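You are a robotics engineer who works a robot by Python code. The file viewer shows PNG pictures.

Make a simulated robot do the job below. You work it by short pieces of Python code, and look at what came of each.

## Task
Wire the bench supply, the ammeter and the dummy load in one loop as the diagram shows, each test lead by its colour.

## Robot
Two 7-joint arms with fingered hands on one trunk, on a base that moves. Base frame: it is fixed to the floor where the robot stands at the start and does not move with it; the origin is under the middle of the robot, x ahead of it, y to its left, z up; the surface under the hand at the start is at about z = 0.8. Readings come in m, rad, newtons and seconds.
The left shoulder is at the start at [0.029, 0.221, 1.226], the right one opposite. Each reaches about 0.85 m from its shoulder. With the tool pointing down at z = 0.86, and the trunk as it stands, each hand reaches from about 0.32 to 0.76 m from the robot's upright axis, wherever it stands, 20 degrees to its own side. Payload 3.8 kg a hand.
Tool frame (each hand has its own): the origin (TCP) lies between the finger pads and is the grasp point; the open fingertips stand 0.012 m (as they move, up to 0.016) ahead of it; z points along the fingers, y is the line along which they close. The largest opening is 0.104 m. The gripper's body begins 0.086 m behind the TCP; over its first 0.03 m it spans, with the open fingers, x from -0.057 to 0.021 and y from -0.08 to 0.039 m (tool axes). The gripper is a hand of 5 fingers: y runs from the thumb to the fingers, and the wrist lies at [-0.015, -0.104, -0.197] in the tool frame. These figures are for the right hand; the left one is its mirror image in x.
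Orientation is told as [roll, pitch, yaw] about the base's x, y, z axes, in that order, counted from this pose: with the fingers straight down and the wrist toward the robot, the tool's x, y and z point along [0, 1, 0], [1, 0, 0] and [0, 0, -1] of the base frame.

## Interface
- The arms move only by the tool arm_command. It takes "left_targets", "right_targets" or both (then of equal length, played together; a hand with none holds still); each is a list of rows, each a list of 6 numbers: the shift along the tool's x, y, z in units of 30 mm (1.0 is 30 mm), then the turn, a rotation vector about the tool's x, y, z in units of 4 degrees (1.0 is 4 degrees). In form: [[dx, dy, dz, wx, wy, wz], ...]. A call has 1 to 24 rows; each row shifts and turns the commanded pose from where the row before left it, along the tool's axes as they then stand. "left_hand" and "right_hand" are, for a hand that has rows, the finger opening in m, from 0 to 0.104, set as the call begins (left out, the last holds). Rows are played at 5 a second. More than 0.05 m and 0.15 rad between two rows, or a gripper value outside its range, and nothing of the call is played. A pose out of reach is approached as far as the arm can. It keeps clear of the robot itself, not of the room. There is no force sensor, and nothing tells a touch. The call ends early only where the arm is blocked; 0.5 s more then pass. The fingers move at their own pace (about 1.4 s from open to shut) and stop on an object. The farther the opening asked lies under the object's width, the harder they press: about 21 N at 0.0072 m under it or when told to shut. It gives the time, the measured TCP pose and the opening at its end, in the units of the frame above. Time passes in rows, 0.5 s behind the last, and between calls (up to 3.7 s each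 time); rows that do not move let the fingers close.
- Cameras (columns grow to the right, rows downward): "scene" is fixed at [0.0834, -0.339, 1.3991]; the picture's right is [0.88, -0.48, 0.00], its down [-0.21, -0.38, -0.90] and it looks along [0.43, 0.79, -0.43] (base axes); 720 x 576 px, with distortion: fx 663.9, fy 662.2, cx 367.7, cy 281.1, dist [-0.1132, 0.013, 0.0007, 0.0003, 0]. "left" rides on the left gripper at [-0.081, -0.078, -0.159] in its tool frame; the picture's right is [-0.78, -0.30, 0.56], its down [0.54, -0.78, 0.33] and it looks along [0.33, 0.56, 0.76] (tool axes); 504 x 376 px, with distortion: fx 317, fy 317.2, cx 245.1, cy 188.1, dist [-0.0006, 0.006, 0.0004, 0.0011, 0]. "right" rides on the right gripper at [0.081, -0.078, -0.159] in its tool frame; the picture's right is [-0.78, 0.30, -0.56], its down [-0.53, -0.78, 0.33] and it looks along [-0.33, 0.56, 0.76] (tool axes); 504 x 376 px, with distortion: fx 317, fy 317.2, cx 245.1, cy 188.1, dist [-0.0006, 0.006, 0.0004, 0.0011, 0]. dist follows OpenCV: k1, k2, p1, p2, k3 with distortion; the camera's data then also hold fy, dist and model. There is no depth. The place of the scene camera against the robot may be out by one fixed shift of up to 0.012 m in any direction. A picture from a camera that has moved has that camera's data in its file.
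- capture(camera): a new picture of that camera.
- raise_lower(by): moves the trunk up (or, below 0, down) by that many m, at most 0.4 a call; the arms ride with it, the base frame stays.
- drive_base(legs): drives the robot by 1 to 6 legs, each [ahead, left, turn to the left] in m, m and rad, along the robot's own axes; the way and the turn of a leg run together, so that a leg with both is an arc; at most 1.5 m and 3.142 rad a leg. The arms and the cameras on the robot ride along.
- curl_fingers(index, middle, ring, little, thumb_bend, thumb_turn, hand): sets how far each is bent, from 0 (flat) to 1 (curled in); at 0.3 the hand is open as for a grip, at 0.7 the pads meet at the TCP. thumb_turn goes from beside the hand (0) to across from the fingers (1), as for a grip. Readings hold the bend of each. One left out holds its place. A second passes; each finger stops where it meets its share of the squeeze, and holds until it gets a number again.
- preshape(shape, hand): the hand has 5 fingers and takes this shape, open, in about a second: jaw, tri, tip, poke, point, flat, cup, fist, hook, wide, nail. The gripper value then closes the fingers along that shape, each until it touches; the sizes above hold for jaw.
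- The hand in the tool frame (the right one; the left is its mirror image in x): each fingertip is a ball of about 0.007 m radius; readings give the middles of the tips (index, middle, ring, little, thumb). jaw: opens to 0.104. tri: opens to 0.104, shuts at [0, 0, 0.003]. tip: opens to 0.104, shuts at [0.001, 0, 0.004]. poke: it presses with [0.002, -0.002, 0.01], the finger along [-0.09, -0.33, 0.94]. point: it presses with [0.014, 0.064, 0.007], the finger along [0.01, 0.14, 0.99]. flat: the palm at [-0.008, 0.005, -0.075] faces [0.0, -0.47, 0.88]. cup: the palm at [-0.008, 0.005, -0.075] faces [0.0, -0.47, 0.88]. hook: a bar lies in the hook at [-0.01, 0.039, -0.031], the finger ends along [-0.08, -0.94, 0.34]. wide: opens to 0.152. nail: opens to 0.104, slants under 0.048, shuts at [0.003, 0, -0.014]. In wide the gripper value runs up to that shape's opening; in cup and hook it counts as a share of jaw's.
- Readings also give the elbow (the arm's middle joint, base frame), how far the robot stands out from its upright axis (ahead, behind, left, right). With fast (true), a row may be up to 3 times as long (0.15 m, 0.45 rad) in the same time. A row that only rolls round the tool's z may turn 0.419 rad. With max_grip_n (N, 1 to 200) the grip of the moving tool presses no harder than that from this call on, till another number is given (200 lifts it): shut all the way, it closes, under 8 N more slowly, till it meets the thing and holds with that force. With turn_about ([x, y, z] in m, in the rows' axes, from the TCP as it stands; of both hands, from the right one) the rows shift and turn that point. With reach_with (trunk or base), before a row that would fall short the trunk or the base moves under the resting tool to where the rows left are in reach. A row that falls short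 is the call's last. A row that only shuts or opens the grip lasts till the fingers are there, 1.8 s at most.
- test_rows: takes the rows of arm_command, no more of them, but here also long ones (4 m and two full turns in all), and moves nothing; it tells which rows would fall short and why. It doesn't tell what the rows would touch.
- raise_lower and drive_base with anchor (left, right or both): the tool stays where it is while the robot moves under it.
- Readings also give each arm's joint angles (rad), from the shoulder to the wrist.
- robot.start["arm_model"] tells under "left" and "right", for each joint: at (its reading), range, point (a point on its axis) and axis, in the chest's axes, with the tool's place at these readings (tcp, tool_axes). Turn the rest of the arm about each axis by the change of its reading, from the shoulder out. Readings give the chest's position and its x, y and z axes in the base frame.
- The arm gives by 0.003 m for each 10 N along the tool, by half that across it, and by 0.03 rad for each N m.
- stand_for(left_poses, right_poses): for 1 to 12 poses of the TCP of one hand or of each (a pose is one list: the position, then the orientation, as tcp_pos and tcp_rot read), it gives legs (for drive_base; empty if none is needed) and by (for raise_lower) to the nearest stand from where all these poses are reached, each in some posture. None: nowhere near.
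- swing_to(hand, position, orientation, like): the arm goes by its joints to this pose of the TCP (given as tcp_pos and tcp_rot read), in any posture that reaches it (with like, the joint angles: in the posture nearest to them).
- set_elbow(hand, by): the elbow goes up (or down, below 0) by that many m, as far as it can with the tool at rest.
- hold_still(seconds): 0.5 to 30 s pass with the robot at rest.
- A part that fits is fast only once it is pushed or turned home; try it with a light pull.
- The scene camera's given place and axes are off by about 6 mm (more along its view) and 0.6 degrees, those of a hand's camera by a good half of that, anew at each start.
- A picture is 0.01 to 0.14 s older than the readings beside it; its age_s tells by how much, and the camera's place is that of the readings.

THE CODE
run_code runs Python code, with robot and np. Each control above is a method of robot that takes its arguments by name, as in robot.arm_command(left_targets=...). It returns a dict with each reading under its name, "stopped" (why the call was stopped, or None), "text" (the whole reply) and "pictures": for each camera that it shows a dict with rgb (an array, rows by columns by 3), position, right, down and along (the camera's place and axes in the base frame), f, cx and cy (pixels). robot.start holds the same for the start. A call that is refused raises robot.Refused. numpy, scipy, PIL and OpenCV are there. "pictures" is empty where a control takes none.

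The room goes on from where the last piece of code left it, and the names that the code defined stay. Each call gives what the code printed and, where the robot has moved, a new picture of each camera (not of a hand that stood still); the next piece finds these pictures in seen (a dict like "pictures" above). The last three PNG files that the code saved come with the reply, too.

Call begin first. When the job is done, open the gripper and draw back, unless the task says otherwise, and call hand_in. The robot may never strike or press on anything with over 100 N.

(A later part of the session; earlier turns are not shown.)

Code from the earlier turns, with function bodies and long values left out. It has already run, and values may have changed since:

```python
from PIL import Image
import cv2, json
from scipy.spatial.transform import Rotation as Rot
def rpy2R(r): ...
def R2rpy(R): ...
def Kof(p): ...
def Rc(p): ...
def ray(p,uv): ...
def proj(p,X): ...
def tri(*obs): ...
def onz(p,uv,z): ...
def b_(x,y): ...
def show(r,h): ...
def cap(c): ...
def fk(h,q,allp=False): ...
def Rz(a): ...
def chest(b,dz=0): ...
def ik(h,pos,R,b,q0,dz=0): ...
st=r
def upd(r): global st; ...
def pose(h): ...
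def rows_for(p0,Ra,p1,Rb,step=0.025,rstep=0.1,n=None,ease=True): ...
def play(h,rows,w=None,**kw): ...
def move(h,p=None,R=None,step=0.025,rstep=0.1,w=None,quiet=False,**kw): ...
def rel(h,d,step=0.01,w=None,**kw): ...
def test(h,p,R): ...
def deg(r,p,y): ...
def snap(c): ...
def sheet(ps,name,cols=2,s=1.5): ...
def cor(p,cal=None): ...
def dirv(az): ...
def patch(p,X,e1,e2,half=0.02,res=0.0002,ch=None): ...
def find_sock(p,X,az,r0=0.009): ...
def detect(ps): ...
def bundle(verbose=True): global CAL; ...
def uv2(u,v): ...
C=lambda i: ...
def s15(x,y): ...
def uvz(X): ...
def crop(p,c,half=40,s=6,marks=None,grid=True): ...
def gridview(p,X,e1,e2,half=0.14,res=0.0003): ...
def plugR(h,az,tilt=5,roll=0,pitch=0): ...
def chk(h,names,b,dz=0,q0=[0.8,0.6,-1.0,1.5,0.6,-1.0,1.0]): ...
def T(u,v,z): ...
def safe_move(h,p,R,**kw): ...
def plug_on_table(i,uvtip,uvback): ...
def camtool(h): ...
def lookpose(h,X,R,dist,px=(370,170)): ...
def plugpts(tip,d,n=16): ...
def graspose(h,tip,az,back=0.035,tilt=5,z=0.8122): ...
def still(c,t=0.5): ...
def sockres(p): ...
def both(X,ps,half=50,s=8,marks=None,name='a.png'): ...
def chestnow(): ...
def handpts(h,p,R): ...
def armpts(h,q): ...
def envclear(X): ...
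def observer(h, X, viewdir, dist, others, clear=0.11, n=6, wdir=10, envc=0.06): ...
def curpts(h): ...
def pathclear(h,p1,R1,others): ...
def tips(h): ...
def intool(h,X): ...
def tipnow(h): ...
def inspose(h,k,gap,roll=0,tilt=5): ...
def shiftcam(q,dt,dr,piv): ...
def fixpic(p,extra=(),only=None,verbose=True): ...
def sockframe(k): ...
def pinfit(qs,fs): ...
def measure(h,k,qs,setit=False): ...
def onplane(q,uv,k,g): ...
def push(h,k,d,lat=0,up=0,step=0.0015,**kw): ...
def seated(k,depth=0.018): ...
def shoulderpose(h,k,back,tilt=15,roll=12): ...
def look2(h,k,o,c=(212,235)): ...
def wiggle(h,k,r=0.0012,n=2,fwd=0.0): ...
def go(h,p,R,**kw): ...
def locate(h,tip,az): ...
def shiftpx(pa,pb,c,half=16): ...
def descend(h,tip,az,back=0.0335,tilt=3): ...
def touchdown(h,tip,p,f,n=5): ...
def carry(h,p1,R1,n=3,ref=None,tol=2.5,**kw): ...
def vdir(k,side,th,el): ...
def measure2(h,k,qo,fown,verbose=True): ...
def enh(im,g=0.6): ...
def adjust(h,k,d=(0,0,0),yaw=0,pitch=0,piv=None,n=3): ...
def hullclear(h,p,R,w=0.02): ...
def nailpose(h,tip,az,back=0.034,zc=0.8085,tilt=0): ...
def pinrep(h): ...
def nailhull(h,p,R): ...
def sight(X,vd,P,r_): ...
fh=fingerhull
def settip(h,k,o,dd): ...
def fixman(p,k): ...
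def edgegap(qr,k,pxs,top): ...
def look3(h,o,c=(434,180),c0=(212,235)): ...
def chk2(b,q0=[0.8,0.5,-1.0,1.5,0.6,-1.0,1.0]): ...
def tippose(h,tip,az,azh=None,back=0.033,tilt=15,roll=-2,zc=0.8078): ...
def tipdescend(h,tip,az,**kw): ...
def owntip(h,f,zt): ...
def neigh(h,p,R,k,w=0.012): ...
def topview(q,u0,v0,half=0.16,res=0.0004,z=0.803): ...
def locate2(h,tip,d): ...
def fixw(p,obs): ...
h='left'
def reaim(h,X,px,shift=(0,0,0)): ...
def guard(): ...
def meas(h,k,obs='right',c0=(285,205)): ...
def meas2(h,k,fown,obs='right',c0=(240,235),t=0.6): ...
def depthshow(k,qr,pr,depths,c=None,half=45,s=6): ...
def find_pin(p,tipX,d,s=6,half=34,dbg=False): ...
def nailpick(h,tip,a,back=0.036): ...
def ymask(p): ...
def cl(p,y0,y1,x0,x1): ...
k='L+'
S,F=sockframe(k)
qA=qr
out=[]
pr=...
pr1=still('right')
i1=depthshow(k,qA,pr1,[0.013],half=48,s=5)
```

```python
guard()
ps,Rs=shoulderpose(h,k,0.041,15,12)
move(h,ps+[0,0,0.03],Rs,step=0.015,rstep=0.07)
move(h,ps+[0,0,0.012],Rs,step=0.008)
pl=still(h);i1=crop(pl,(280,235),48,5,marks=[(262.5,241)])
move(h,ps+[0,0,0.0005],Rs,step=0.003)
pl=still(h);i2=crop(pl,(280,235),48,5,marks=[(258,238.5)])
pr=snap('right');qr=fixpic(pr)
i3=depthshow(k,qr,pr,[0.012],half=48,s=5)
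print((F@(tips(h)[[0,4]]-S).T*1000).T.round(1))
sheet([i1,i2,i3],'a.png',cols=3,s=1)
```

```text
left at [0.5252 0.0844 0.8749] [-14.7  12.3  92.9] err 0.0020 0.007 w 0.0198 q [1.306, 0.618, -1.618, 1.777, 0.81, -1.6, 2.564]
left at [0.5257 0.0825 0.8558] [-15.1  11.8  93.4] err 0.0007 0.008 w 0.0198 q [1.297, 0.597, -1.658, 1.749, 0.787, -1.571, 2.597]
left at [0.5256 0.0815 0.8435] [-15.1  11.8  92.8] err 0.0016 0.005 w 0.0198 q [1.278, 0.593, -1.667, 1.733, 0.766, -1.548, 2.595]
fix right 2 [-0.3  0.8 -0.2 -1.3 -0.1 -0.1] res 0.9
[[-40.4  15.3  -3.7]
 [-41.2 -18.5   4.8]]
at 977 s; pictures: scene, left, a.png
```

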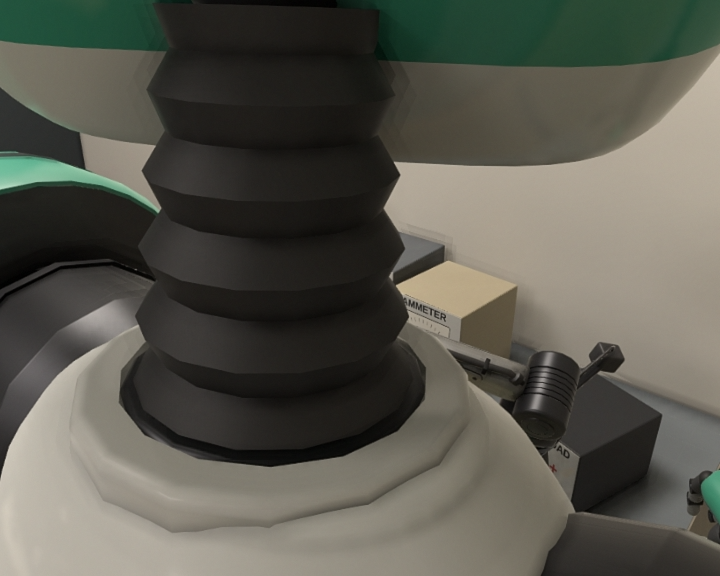

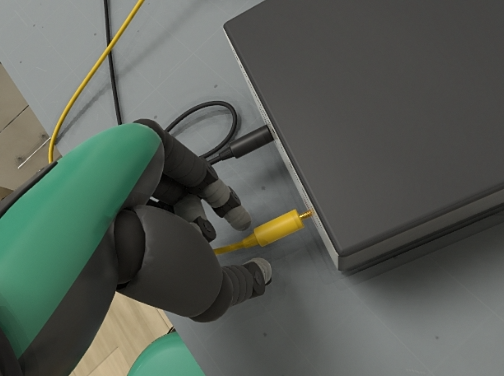

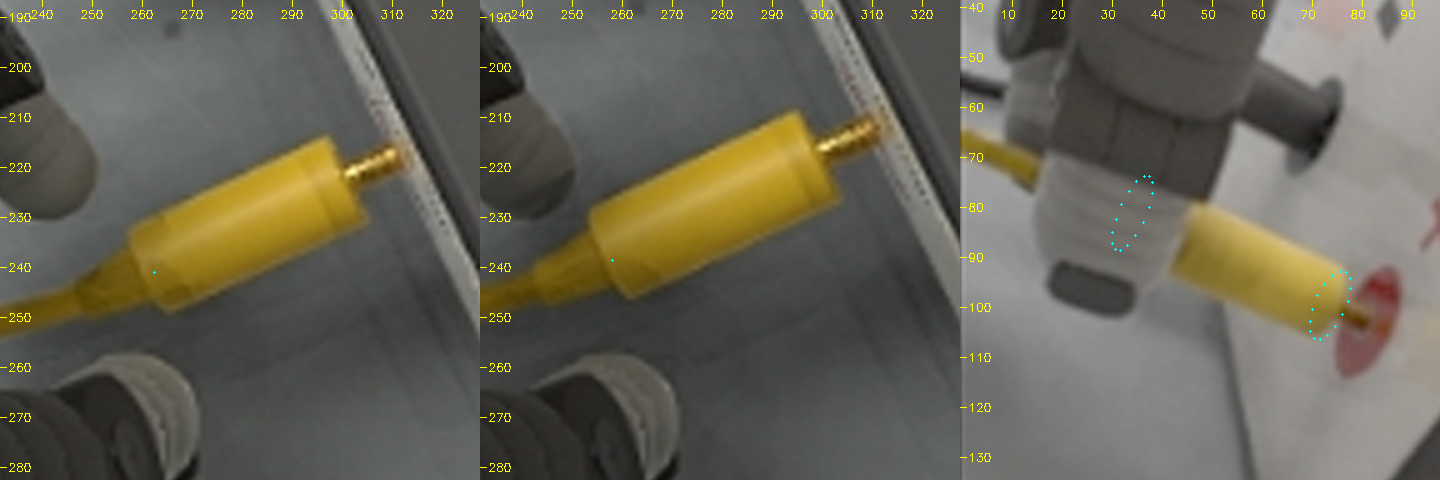

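```python
push(h,k,0,lat=0.0008)
play(h,[[0]*6]*6,0.0,max_grip_n=16)
out=[]
for i in range(3):
    wiggle(h,k,r=0.001,n=2,fwd=0.004)
    print('w',st['left_width'],(F@(pose('left')[0]-S)*1000).round(1),st['stopped'])
    if i:
        pl=still(h);out.append(crop(pl,(275,228),45,5));pr=snap('right');qr=fixpic(pr);out.append(depthshow(k,qr,pr,[0.018],half=45,s=5))
sheet(out,'a.png',s=1.1)
```

```text
moved (fwd,left,up) mm [0.6 1.6 0.1] tip by reading [-7.1  1.8 23.2] w 0.0198 [-0.0001, 0.0172, 0.0038] [0.0002, -0.0176, 0.0024]
w 0.0 [-40.7   1.    4.4] None
w 0.0 [-38.4   1.    2.8] None
fix right 1 [ 0.2 -0.3 -0.7 -0.5 -0.1 -0.1] res 0.1
w 0.0 [-33.    1.9   3.7] None
fix right 1 [ 0.1 -0.3 -0.7 -0.5 -0.1 -0. ] res 0.1
at 992 s; pictures: scene, left, a.png
```

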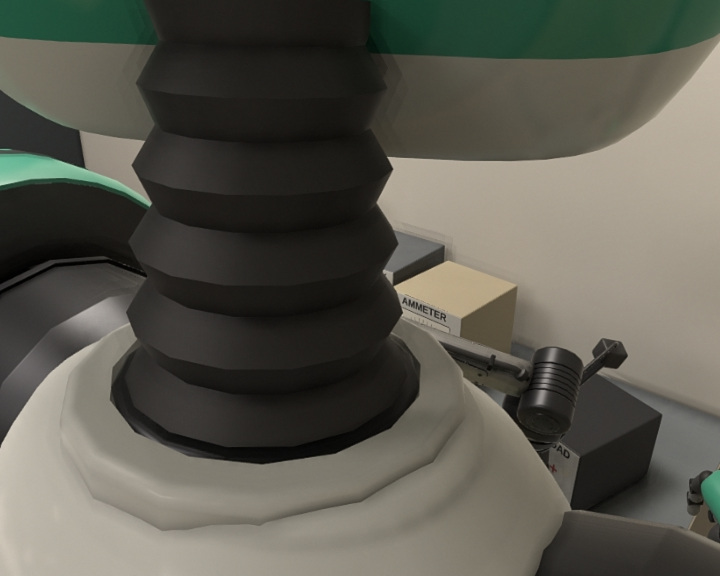

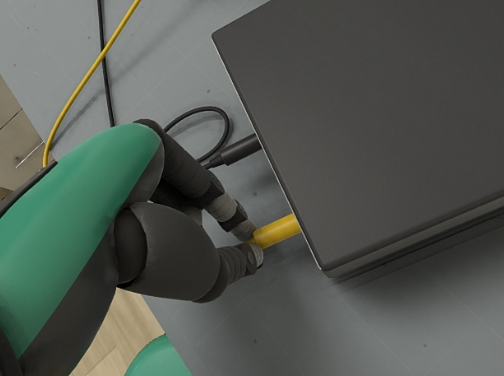

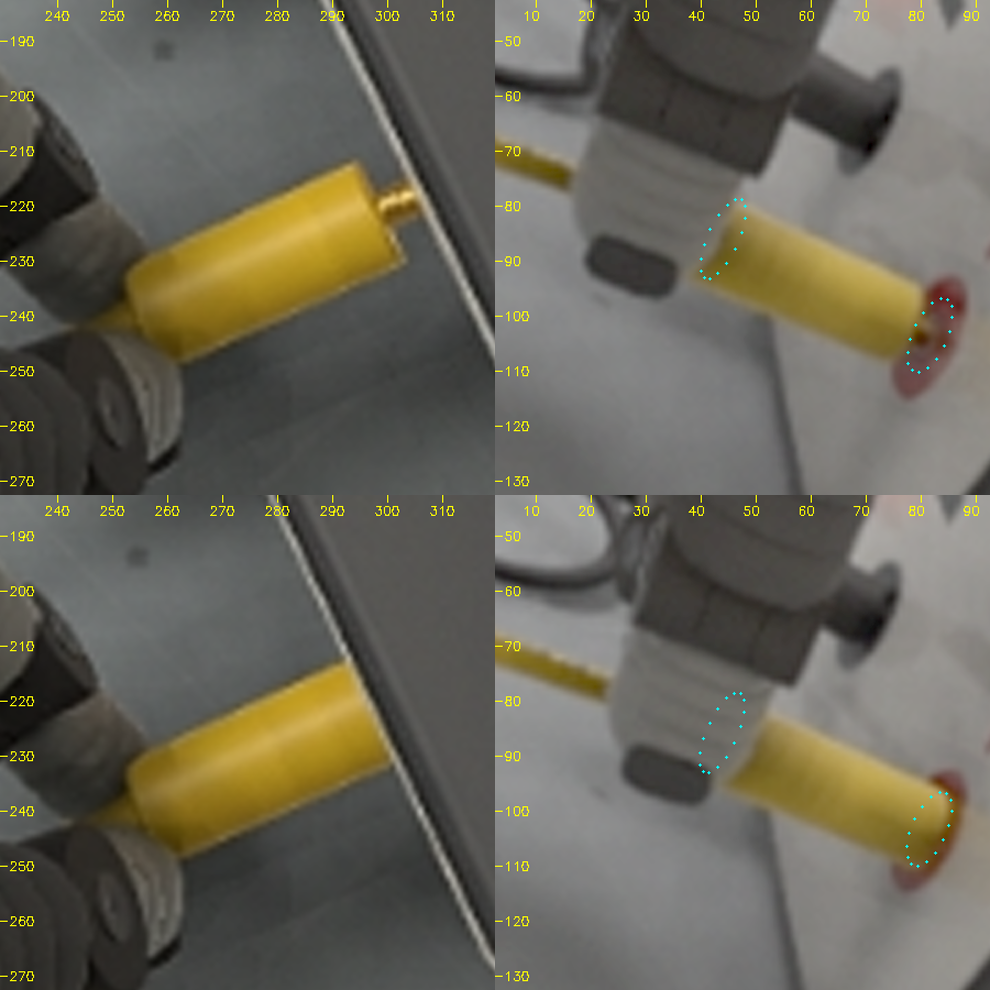

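```python
push(h,k,-0.004)
play(h,[[0]*6]*5,0.021)
push(h,k,-0.018,lat=0.004,up=0.04,step=0.006)
pl=still(h);pr=snap('right');qr=fixpic(pr);ql=fixpic(pl)
S2,F2=sockframe('L-')
sheet([crop(pl,proj(ql,S-F[0]*0.015),48,5,marks=[proj(ql,x) for x in seated(k)]),crop(pl,proj(ql,S2-F[0]*0.015),48,5,marks=[proj(ql,x) for x in seated('L-')]),
       enh(crop(pr,(58,76),48,5,marks=[proj(qr,x) for kk in ('L-','L+') for x in seated(kk)]))],'a.png',cols=3,s=1.1)
```

```text
moved (fwd,left,up) mm [-1.1 -1.   0.7] tip by reading [-0.2  2.1 24.2] w 0.0 [-0.0009, 0.0074, 0.005] [0.0005, -0.0086, 0.0035]
moved (fwd,left,up) mm [-18.5   3.1  40.2] tip by reading [-18.2   5.1  64. ] w 0.0218 [0.0006, 0.0182, 0.004] [0.0002, -0.0194, 0.0029]
fix right 1 [-0.5  0.2  0.3  0.2  0.1  0.3] res 0.1
at 997 s; pictures: scene, left, a.png
```

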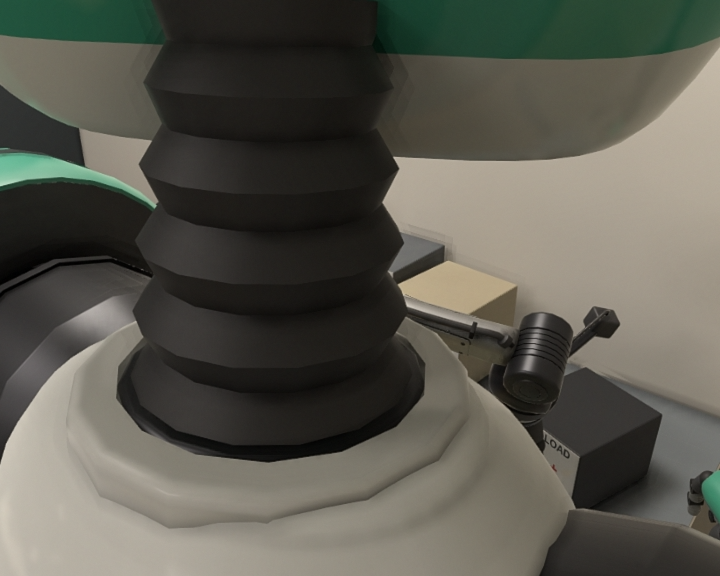

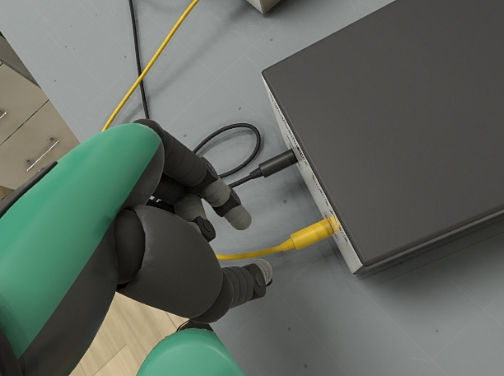

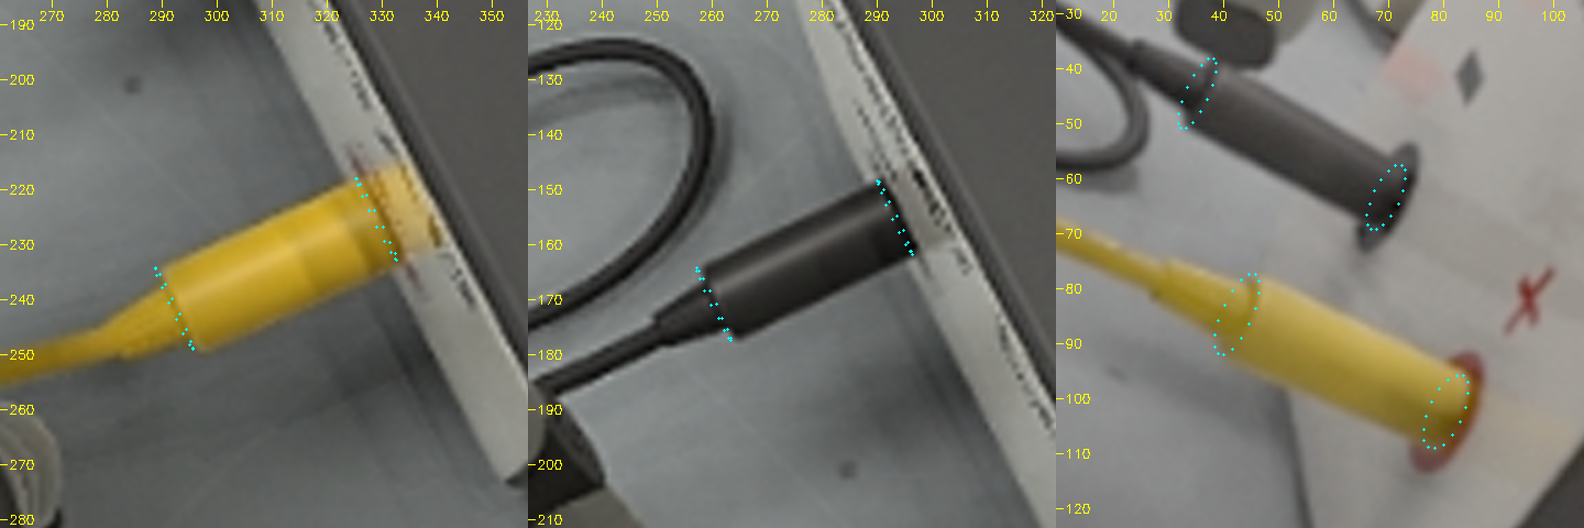

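```python
p_,R_=pose('right');go('right',p_+T(-0.14,-0.04,0.13),R_)
p_,R_=pose(h);move(h,p_+T(-0.03,0,0.07),R_)
Sa,Fa=sockframe('A');Ss,Fs=sockframe('S+')
Rv=plugR(h,10,15,8);pv=T(0.585,0.15,0.93)
print(test(h,pv,Rv)[:60],hullclear(h,pv,Rv)[0].min())
ims=[]
if go(h,pv,Rv):
    pa=still(h);qa=cor(pa)
    for kk in ('A','COM'):
        S_,F_=sockframe(kk);ims.append(crop(pa,proj(qa,S_-F_[0]*0.015),34,7,marks=[proj(qa,x) for x in seated(kk)]))
pv=T(0.615,0.30,0.935)
print(test(h,pv,Rv)[:160],hullclear(h,pv,Rv)[0].min())
if go(h,pv,Rv):
    pb=still(h);qb=cor(pb)
    for kk in ('S-','S+'):
        S_,F_=sockframe(kk);ims.append(crop(pb,proj(qb,S_-F_[0]*0.015),34,7,marks=[proj(qb,x) for x in seated(kk)]))
sheet(ims,'a.png',cols=2,s=1.1)
```

```text
clear (np.float64(0.077), np.float64(0.186))
NOT MOVED right hand would fall short: row 19, 20 (row 19: joint 4 at its end (1 is at the shoulder); short by 0.011 m and 0.0 rad; the last pose is in reach with the trunk moved by 0.05 m; with reach_with the robot looks for a place from which the rows are in reach)
right fingertips at the last pose, as now bent (base frame): [[0.518, -0.151, 1.017], [0.5, -0.193, 1.049], [0.51, -0.207, 1.056], [0.516, -0.
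left at [0.4881 0.074  0.9548] [-15.5  12.1  92.8] err 0.0010 0.002 w 0.0215 q [1.408, 0.726, -1.543, 2.035, 0.925, -1.773, 2.613]
every row is in reach
left fingertips at the last pose, as n 81.0
clear (np.float64(0.038), np.float64(0.213))
NOT MOVED: clearance
every row is in reach
left fingertips at the last pose, as now bent (base frame): [[0.455, 0.528, 0.928], [0.436, 0.51, 0.977], [0.419, 0.504, 0.982], [0.406, 0 85.0
clear (np.float64(0.047), np.float64(0.213))
left at [0.4559 0.5103 0.9342] [-14.6   8.3  99.6] err 0.0011 0.011 w 0.0215 q [1.415, 1.066, -1.525, 1.115, 1.028, -1.129, 1.66]
at 1002 s; pictures: scene, left, a.png
```

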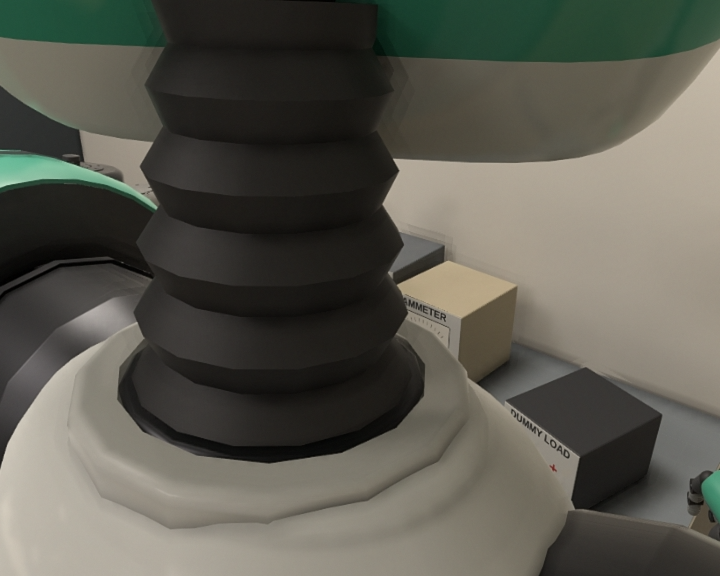

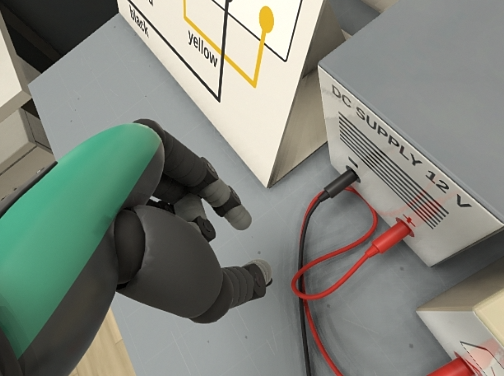

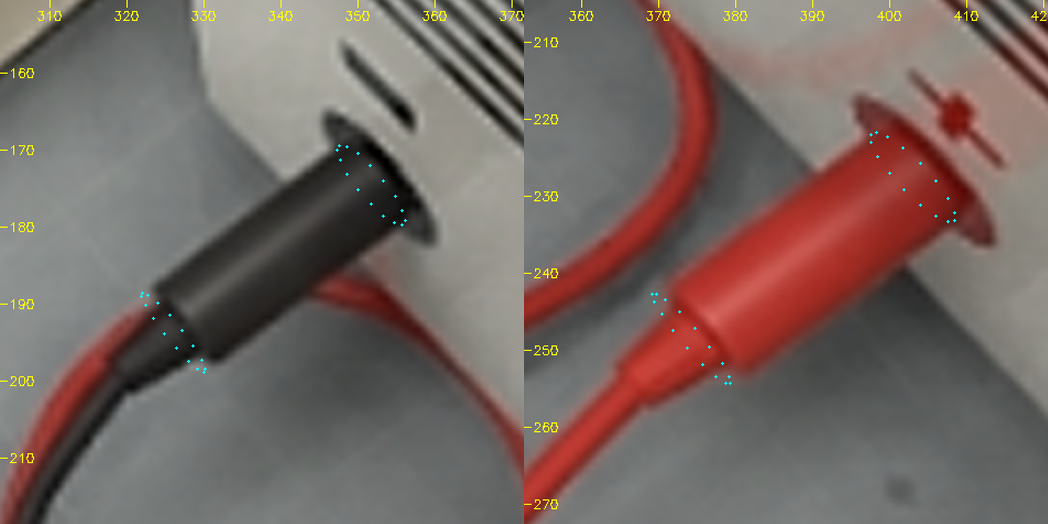

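```python
ims=[]
pv=T(0.585,0.15,0.93)
if go(h,pv,Rv):
    pa=still(h);qa=cor(pa)
    for kk in ('A','COM'):
        S_,F_=sockframe(kk);ims.append(crop(pa,proj(qa,S_-F_[0]*0.015),34,7,marks=[proj(qa,x) for x in seated(kk)]))
    sheet(ims,'a.png',cols=2,s=1.1)
p_,R_=pose('right');go('right',p_+T(-0.05,-0.08,0.10),R_)
Ro=plugR(h,-62,0,0);Ro=Rot.from_rotvec(-T(0,1,0)*np.radians(18)).as_matrix()@Ro;po=T(0.42,0.27,1.03)
print(test(h,po,Ro)[:200])
if go(h,po,Ro):
    pc=still(h);Image.fromarray(cv2.resize(pc['rgb'],None,fx=2.4,fy=2.4,interpolation=cv2.INTER_CUBIC)).save('b.png')
```

```text
clear (np.float64(0.074), np.float64(0.442))
left at [0.4855 0.3611 0.9291] [-15.1   7.6 100. ] err 0.0016 0.008 w 0.0215 q [1.382, 1.065, -1.531, 1.585, 0.871, -1.375, 2.093]
clear (np.float64(0.077), np.float64(0.444))
right at [ 0.6088 -0.1696  0.981 ] [ -6.8 -32.7  63.2] err 0.0005 0.001 w 0.0207 q [0.737, 1.337, -1.094, 2.227, 0.157, -0.304, 0.984]
every row is in reach
left fingertips at the last pose, as now bent (base frame): [[0.303, 0.417, 1.032], [0.265, 0.408, 1.074], [0.253, 0.42, 1.081], [0.245, 0.43, 1.086], [0.271, 0.4, 1.022]]
clear (np.float64(0.088), np.float64(0.487))
left at [0.2848 0.408  1.0306] [ -1.4 -18.1  28.4] err 0.0018 0.009 w 0.0215 q [1.248, 2.084, -1.454, 2.108, 1.353, -0.337, 0.342]
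at 1010 s; pictures: scene, right, left, a.png, b.png
```

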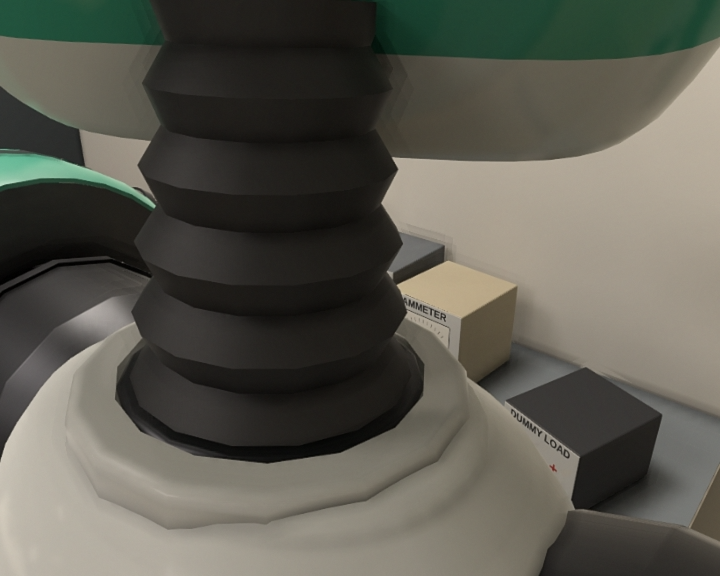

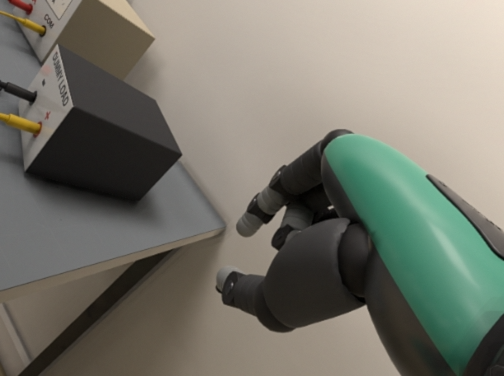

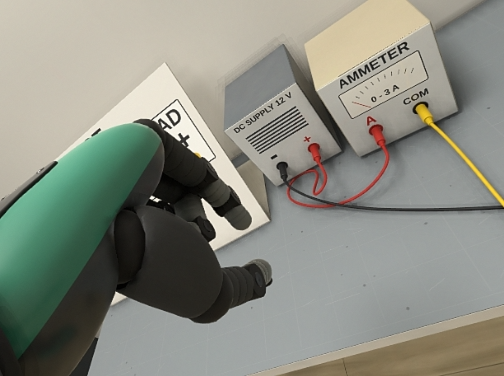

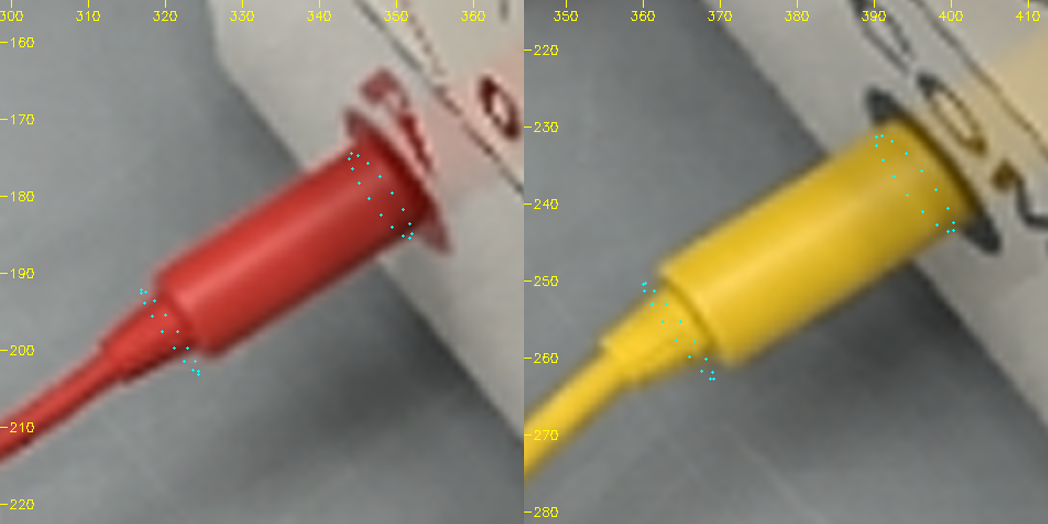

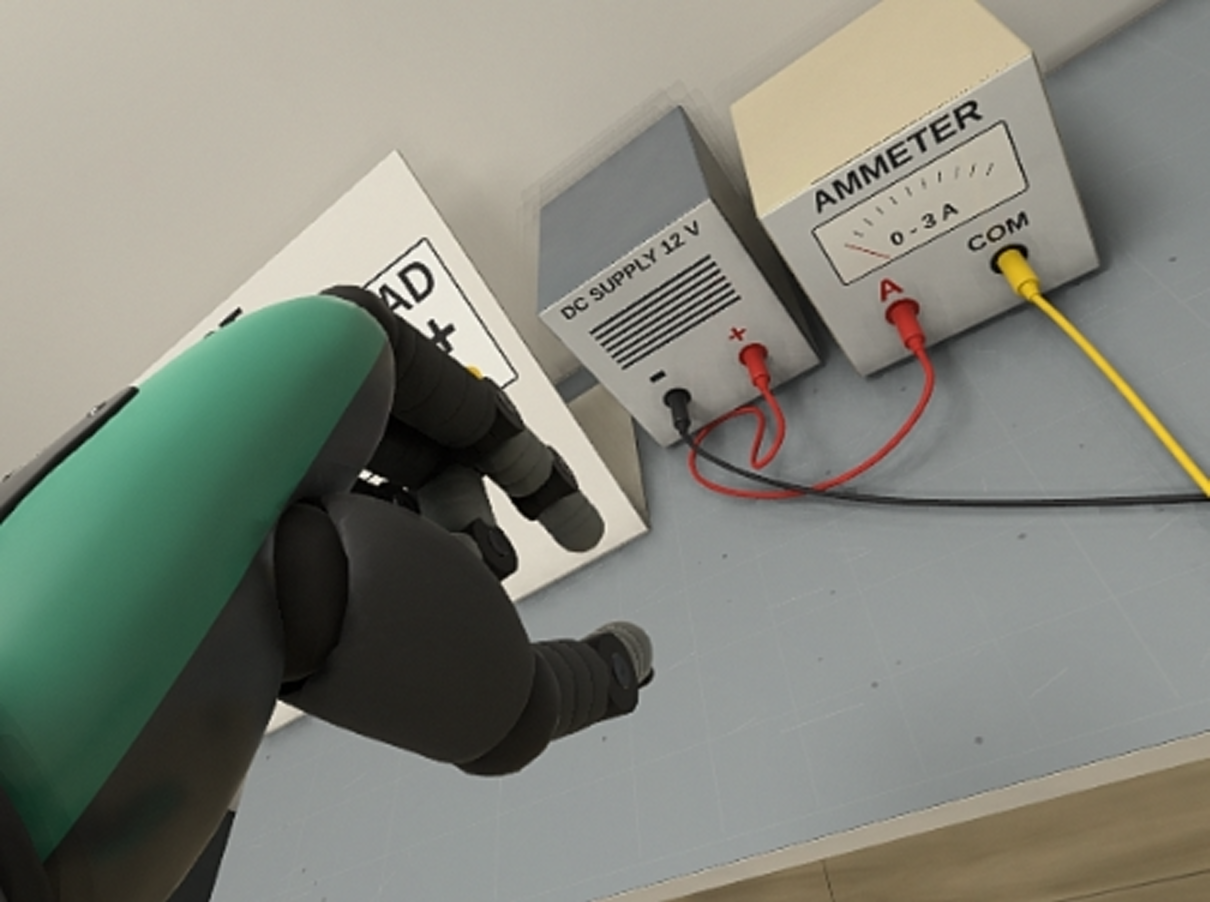

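```python
upd(robot.preshape(shape='jaw',hand='left'));upd(robot.preshape(shape='jaw',hand='right'))
r=upd(robot.drive_base(legs=[[-0.05,0.24,0]]));print(r['stopped'],st['robot x, y, heading'],uvz(pose('left')[0]),uvz(pose('right')[0]),st['left_width'],st['right_width'])
upd(robot.hold_still(seconds=3))
ps_=snap('scene');p0_=robot.start['pictures']['scene']
sheet([p0_['rgb'],ps_['rgb']],'a.png',cols=2,s=1.25)
```

```text
None [-0.0239, -0.0154, 0.392] [0.3667 0.5077 1.0295] [ 0.4475 -0.1489  0.981 ] 0.0993 0.0987
at 1018 s; pictures: scene, right, left, a.png
```

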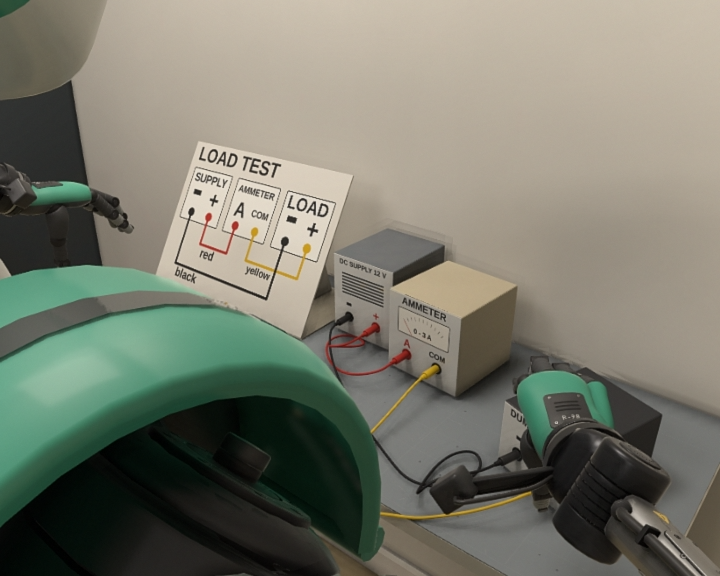

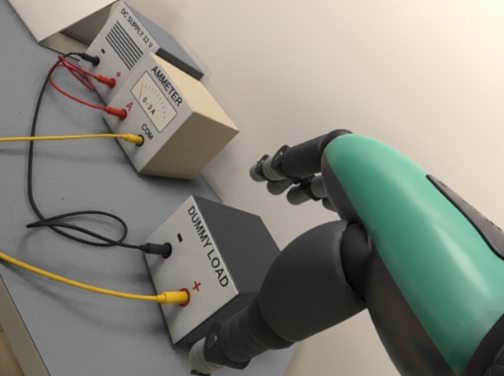

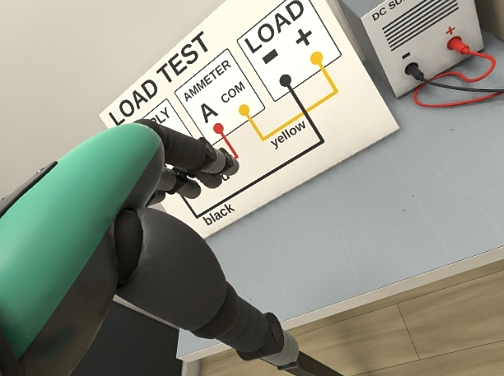

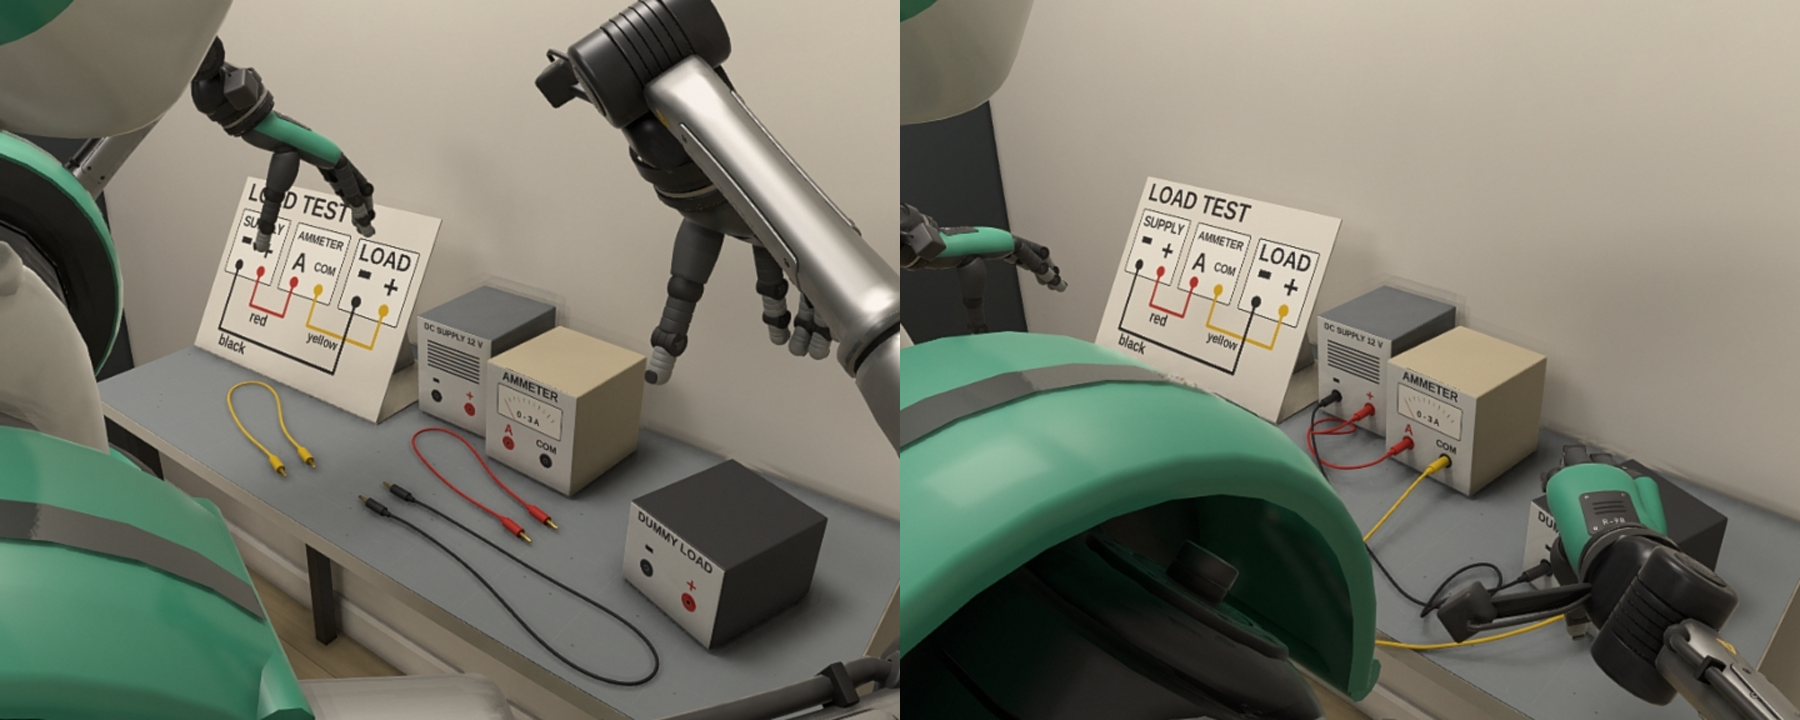

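```python
r=upd(robot.raise_lower(by=0.10));print(r['stopped'],uvz(pose('left')[0]),uvz(pose('right')[0]))
upd(robot.hold_still(seconds=3))
pr=snap('right');Image.fromarray(cv2.resize(pr['rgb'],None,fx=2.4,fy=2.4,interpolation=cv2.INTER_CUBIC)).save('a.png')
```

```text
None [0.3681 0.5052 1.1291] [ 0.4454 -0.1505  1.0794]
at 1023 s; pictures: scene, right, left, a.png
```

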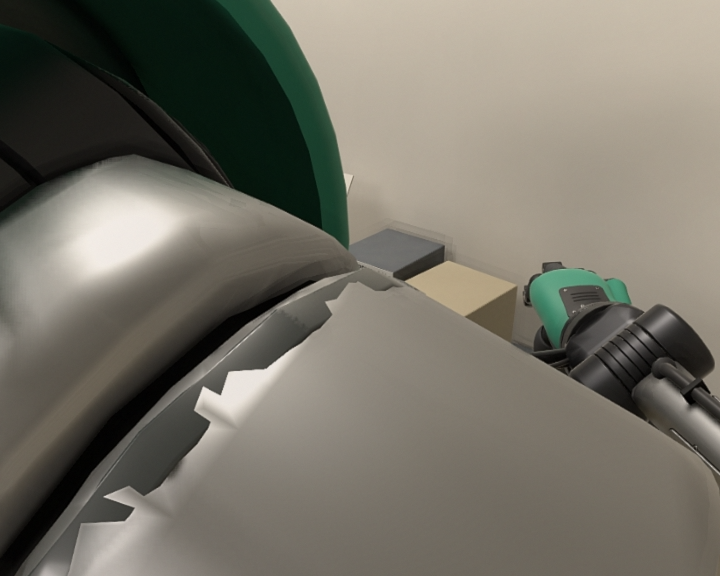

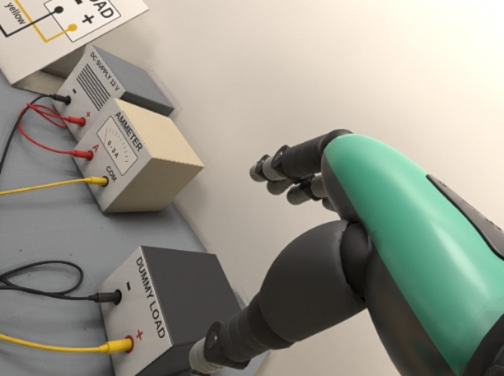

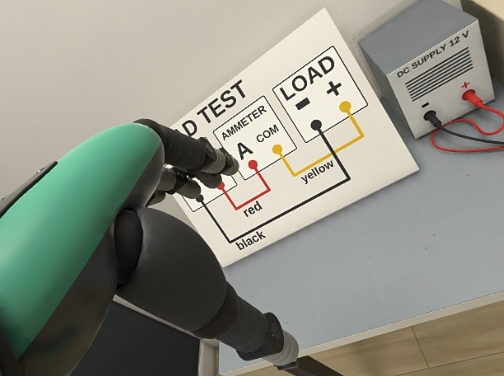

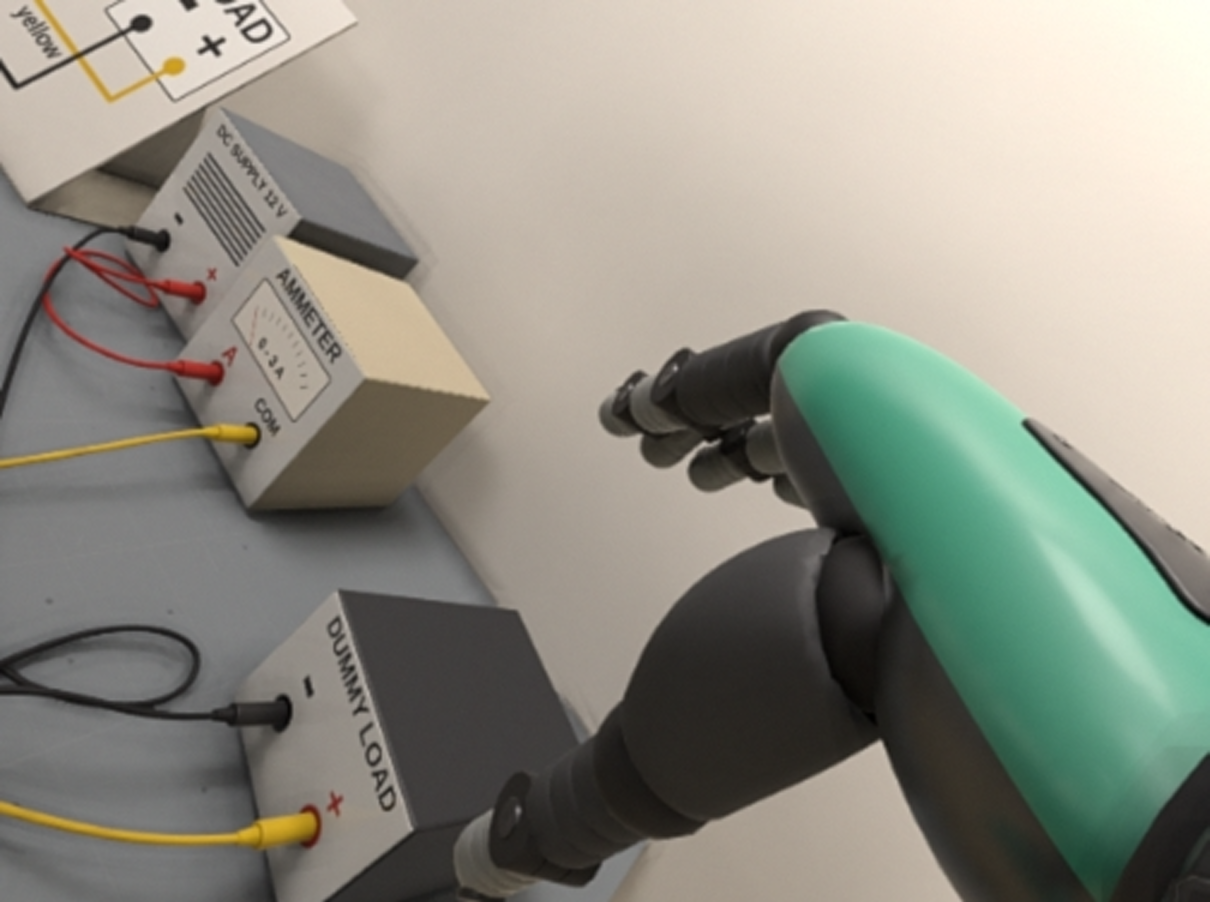

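Request:
hand_in()

```text
Handed in.
```

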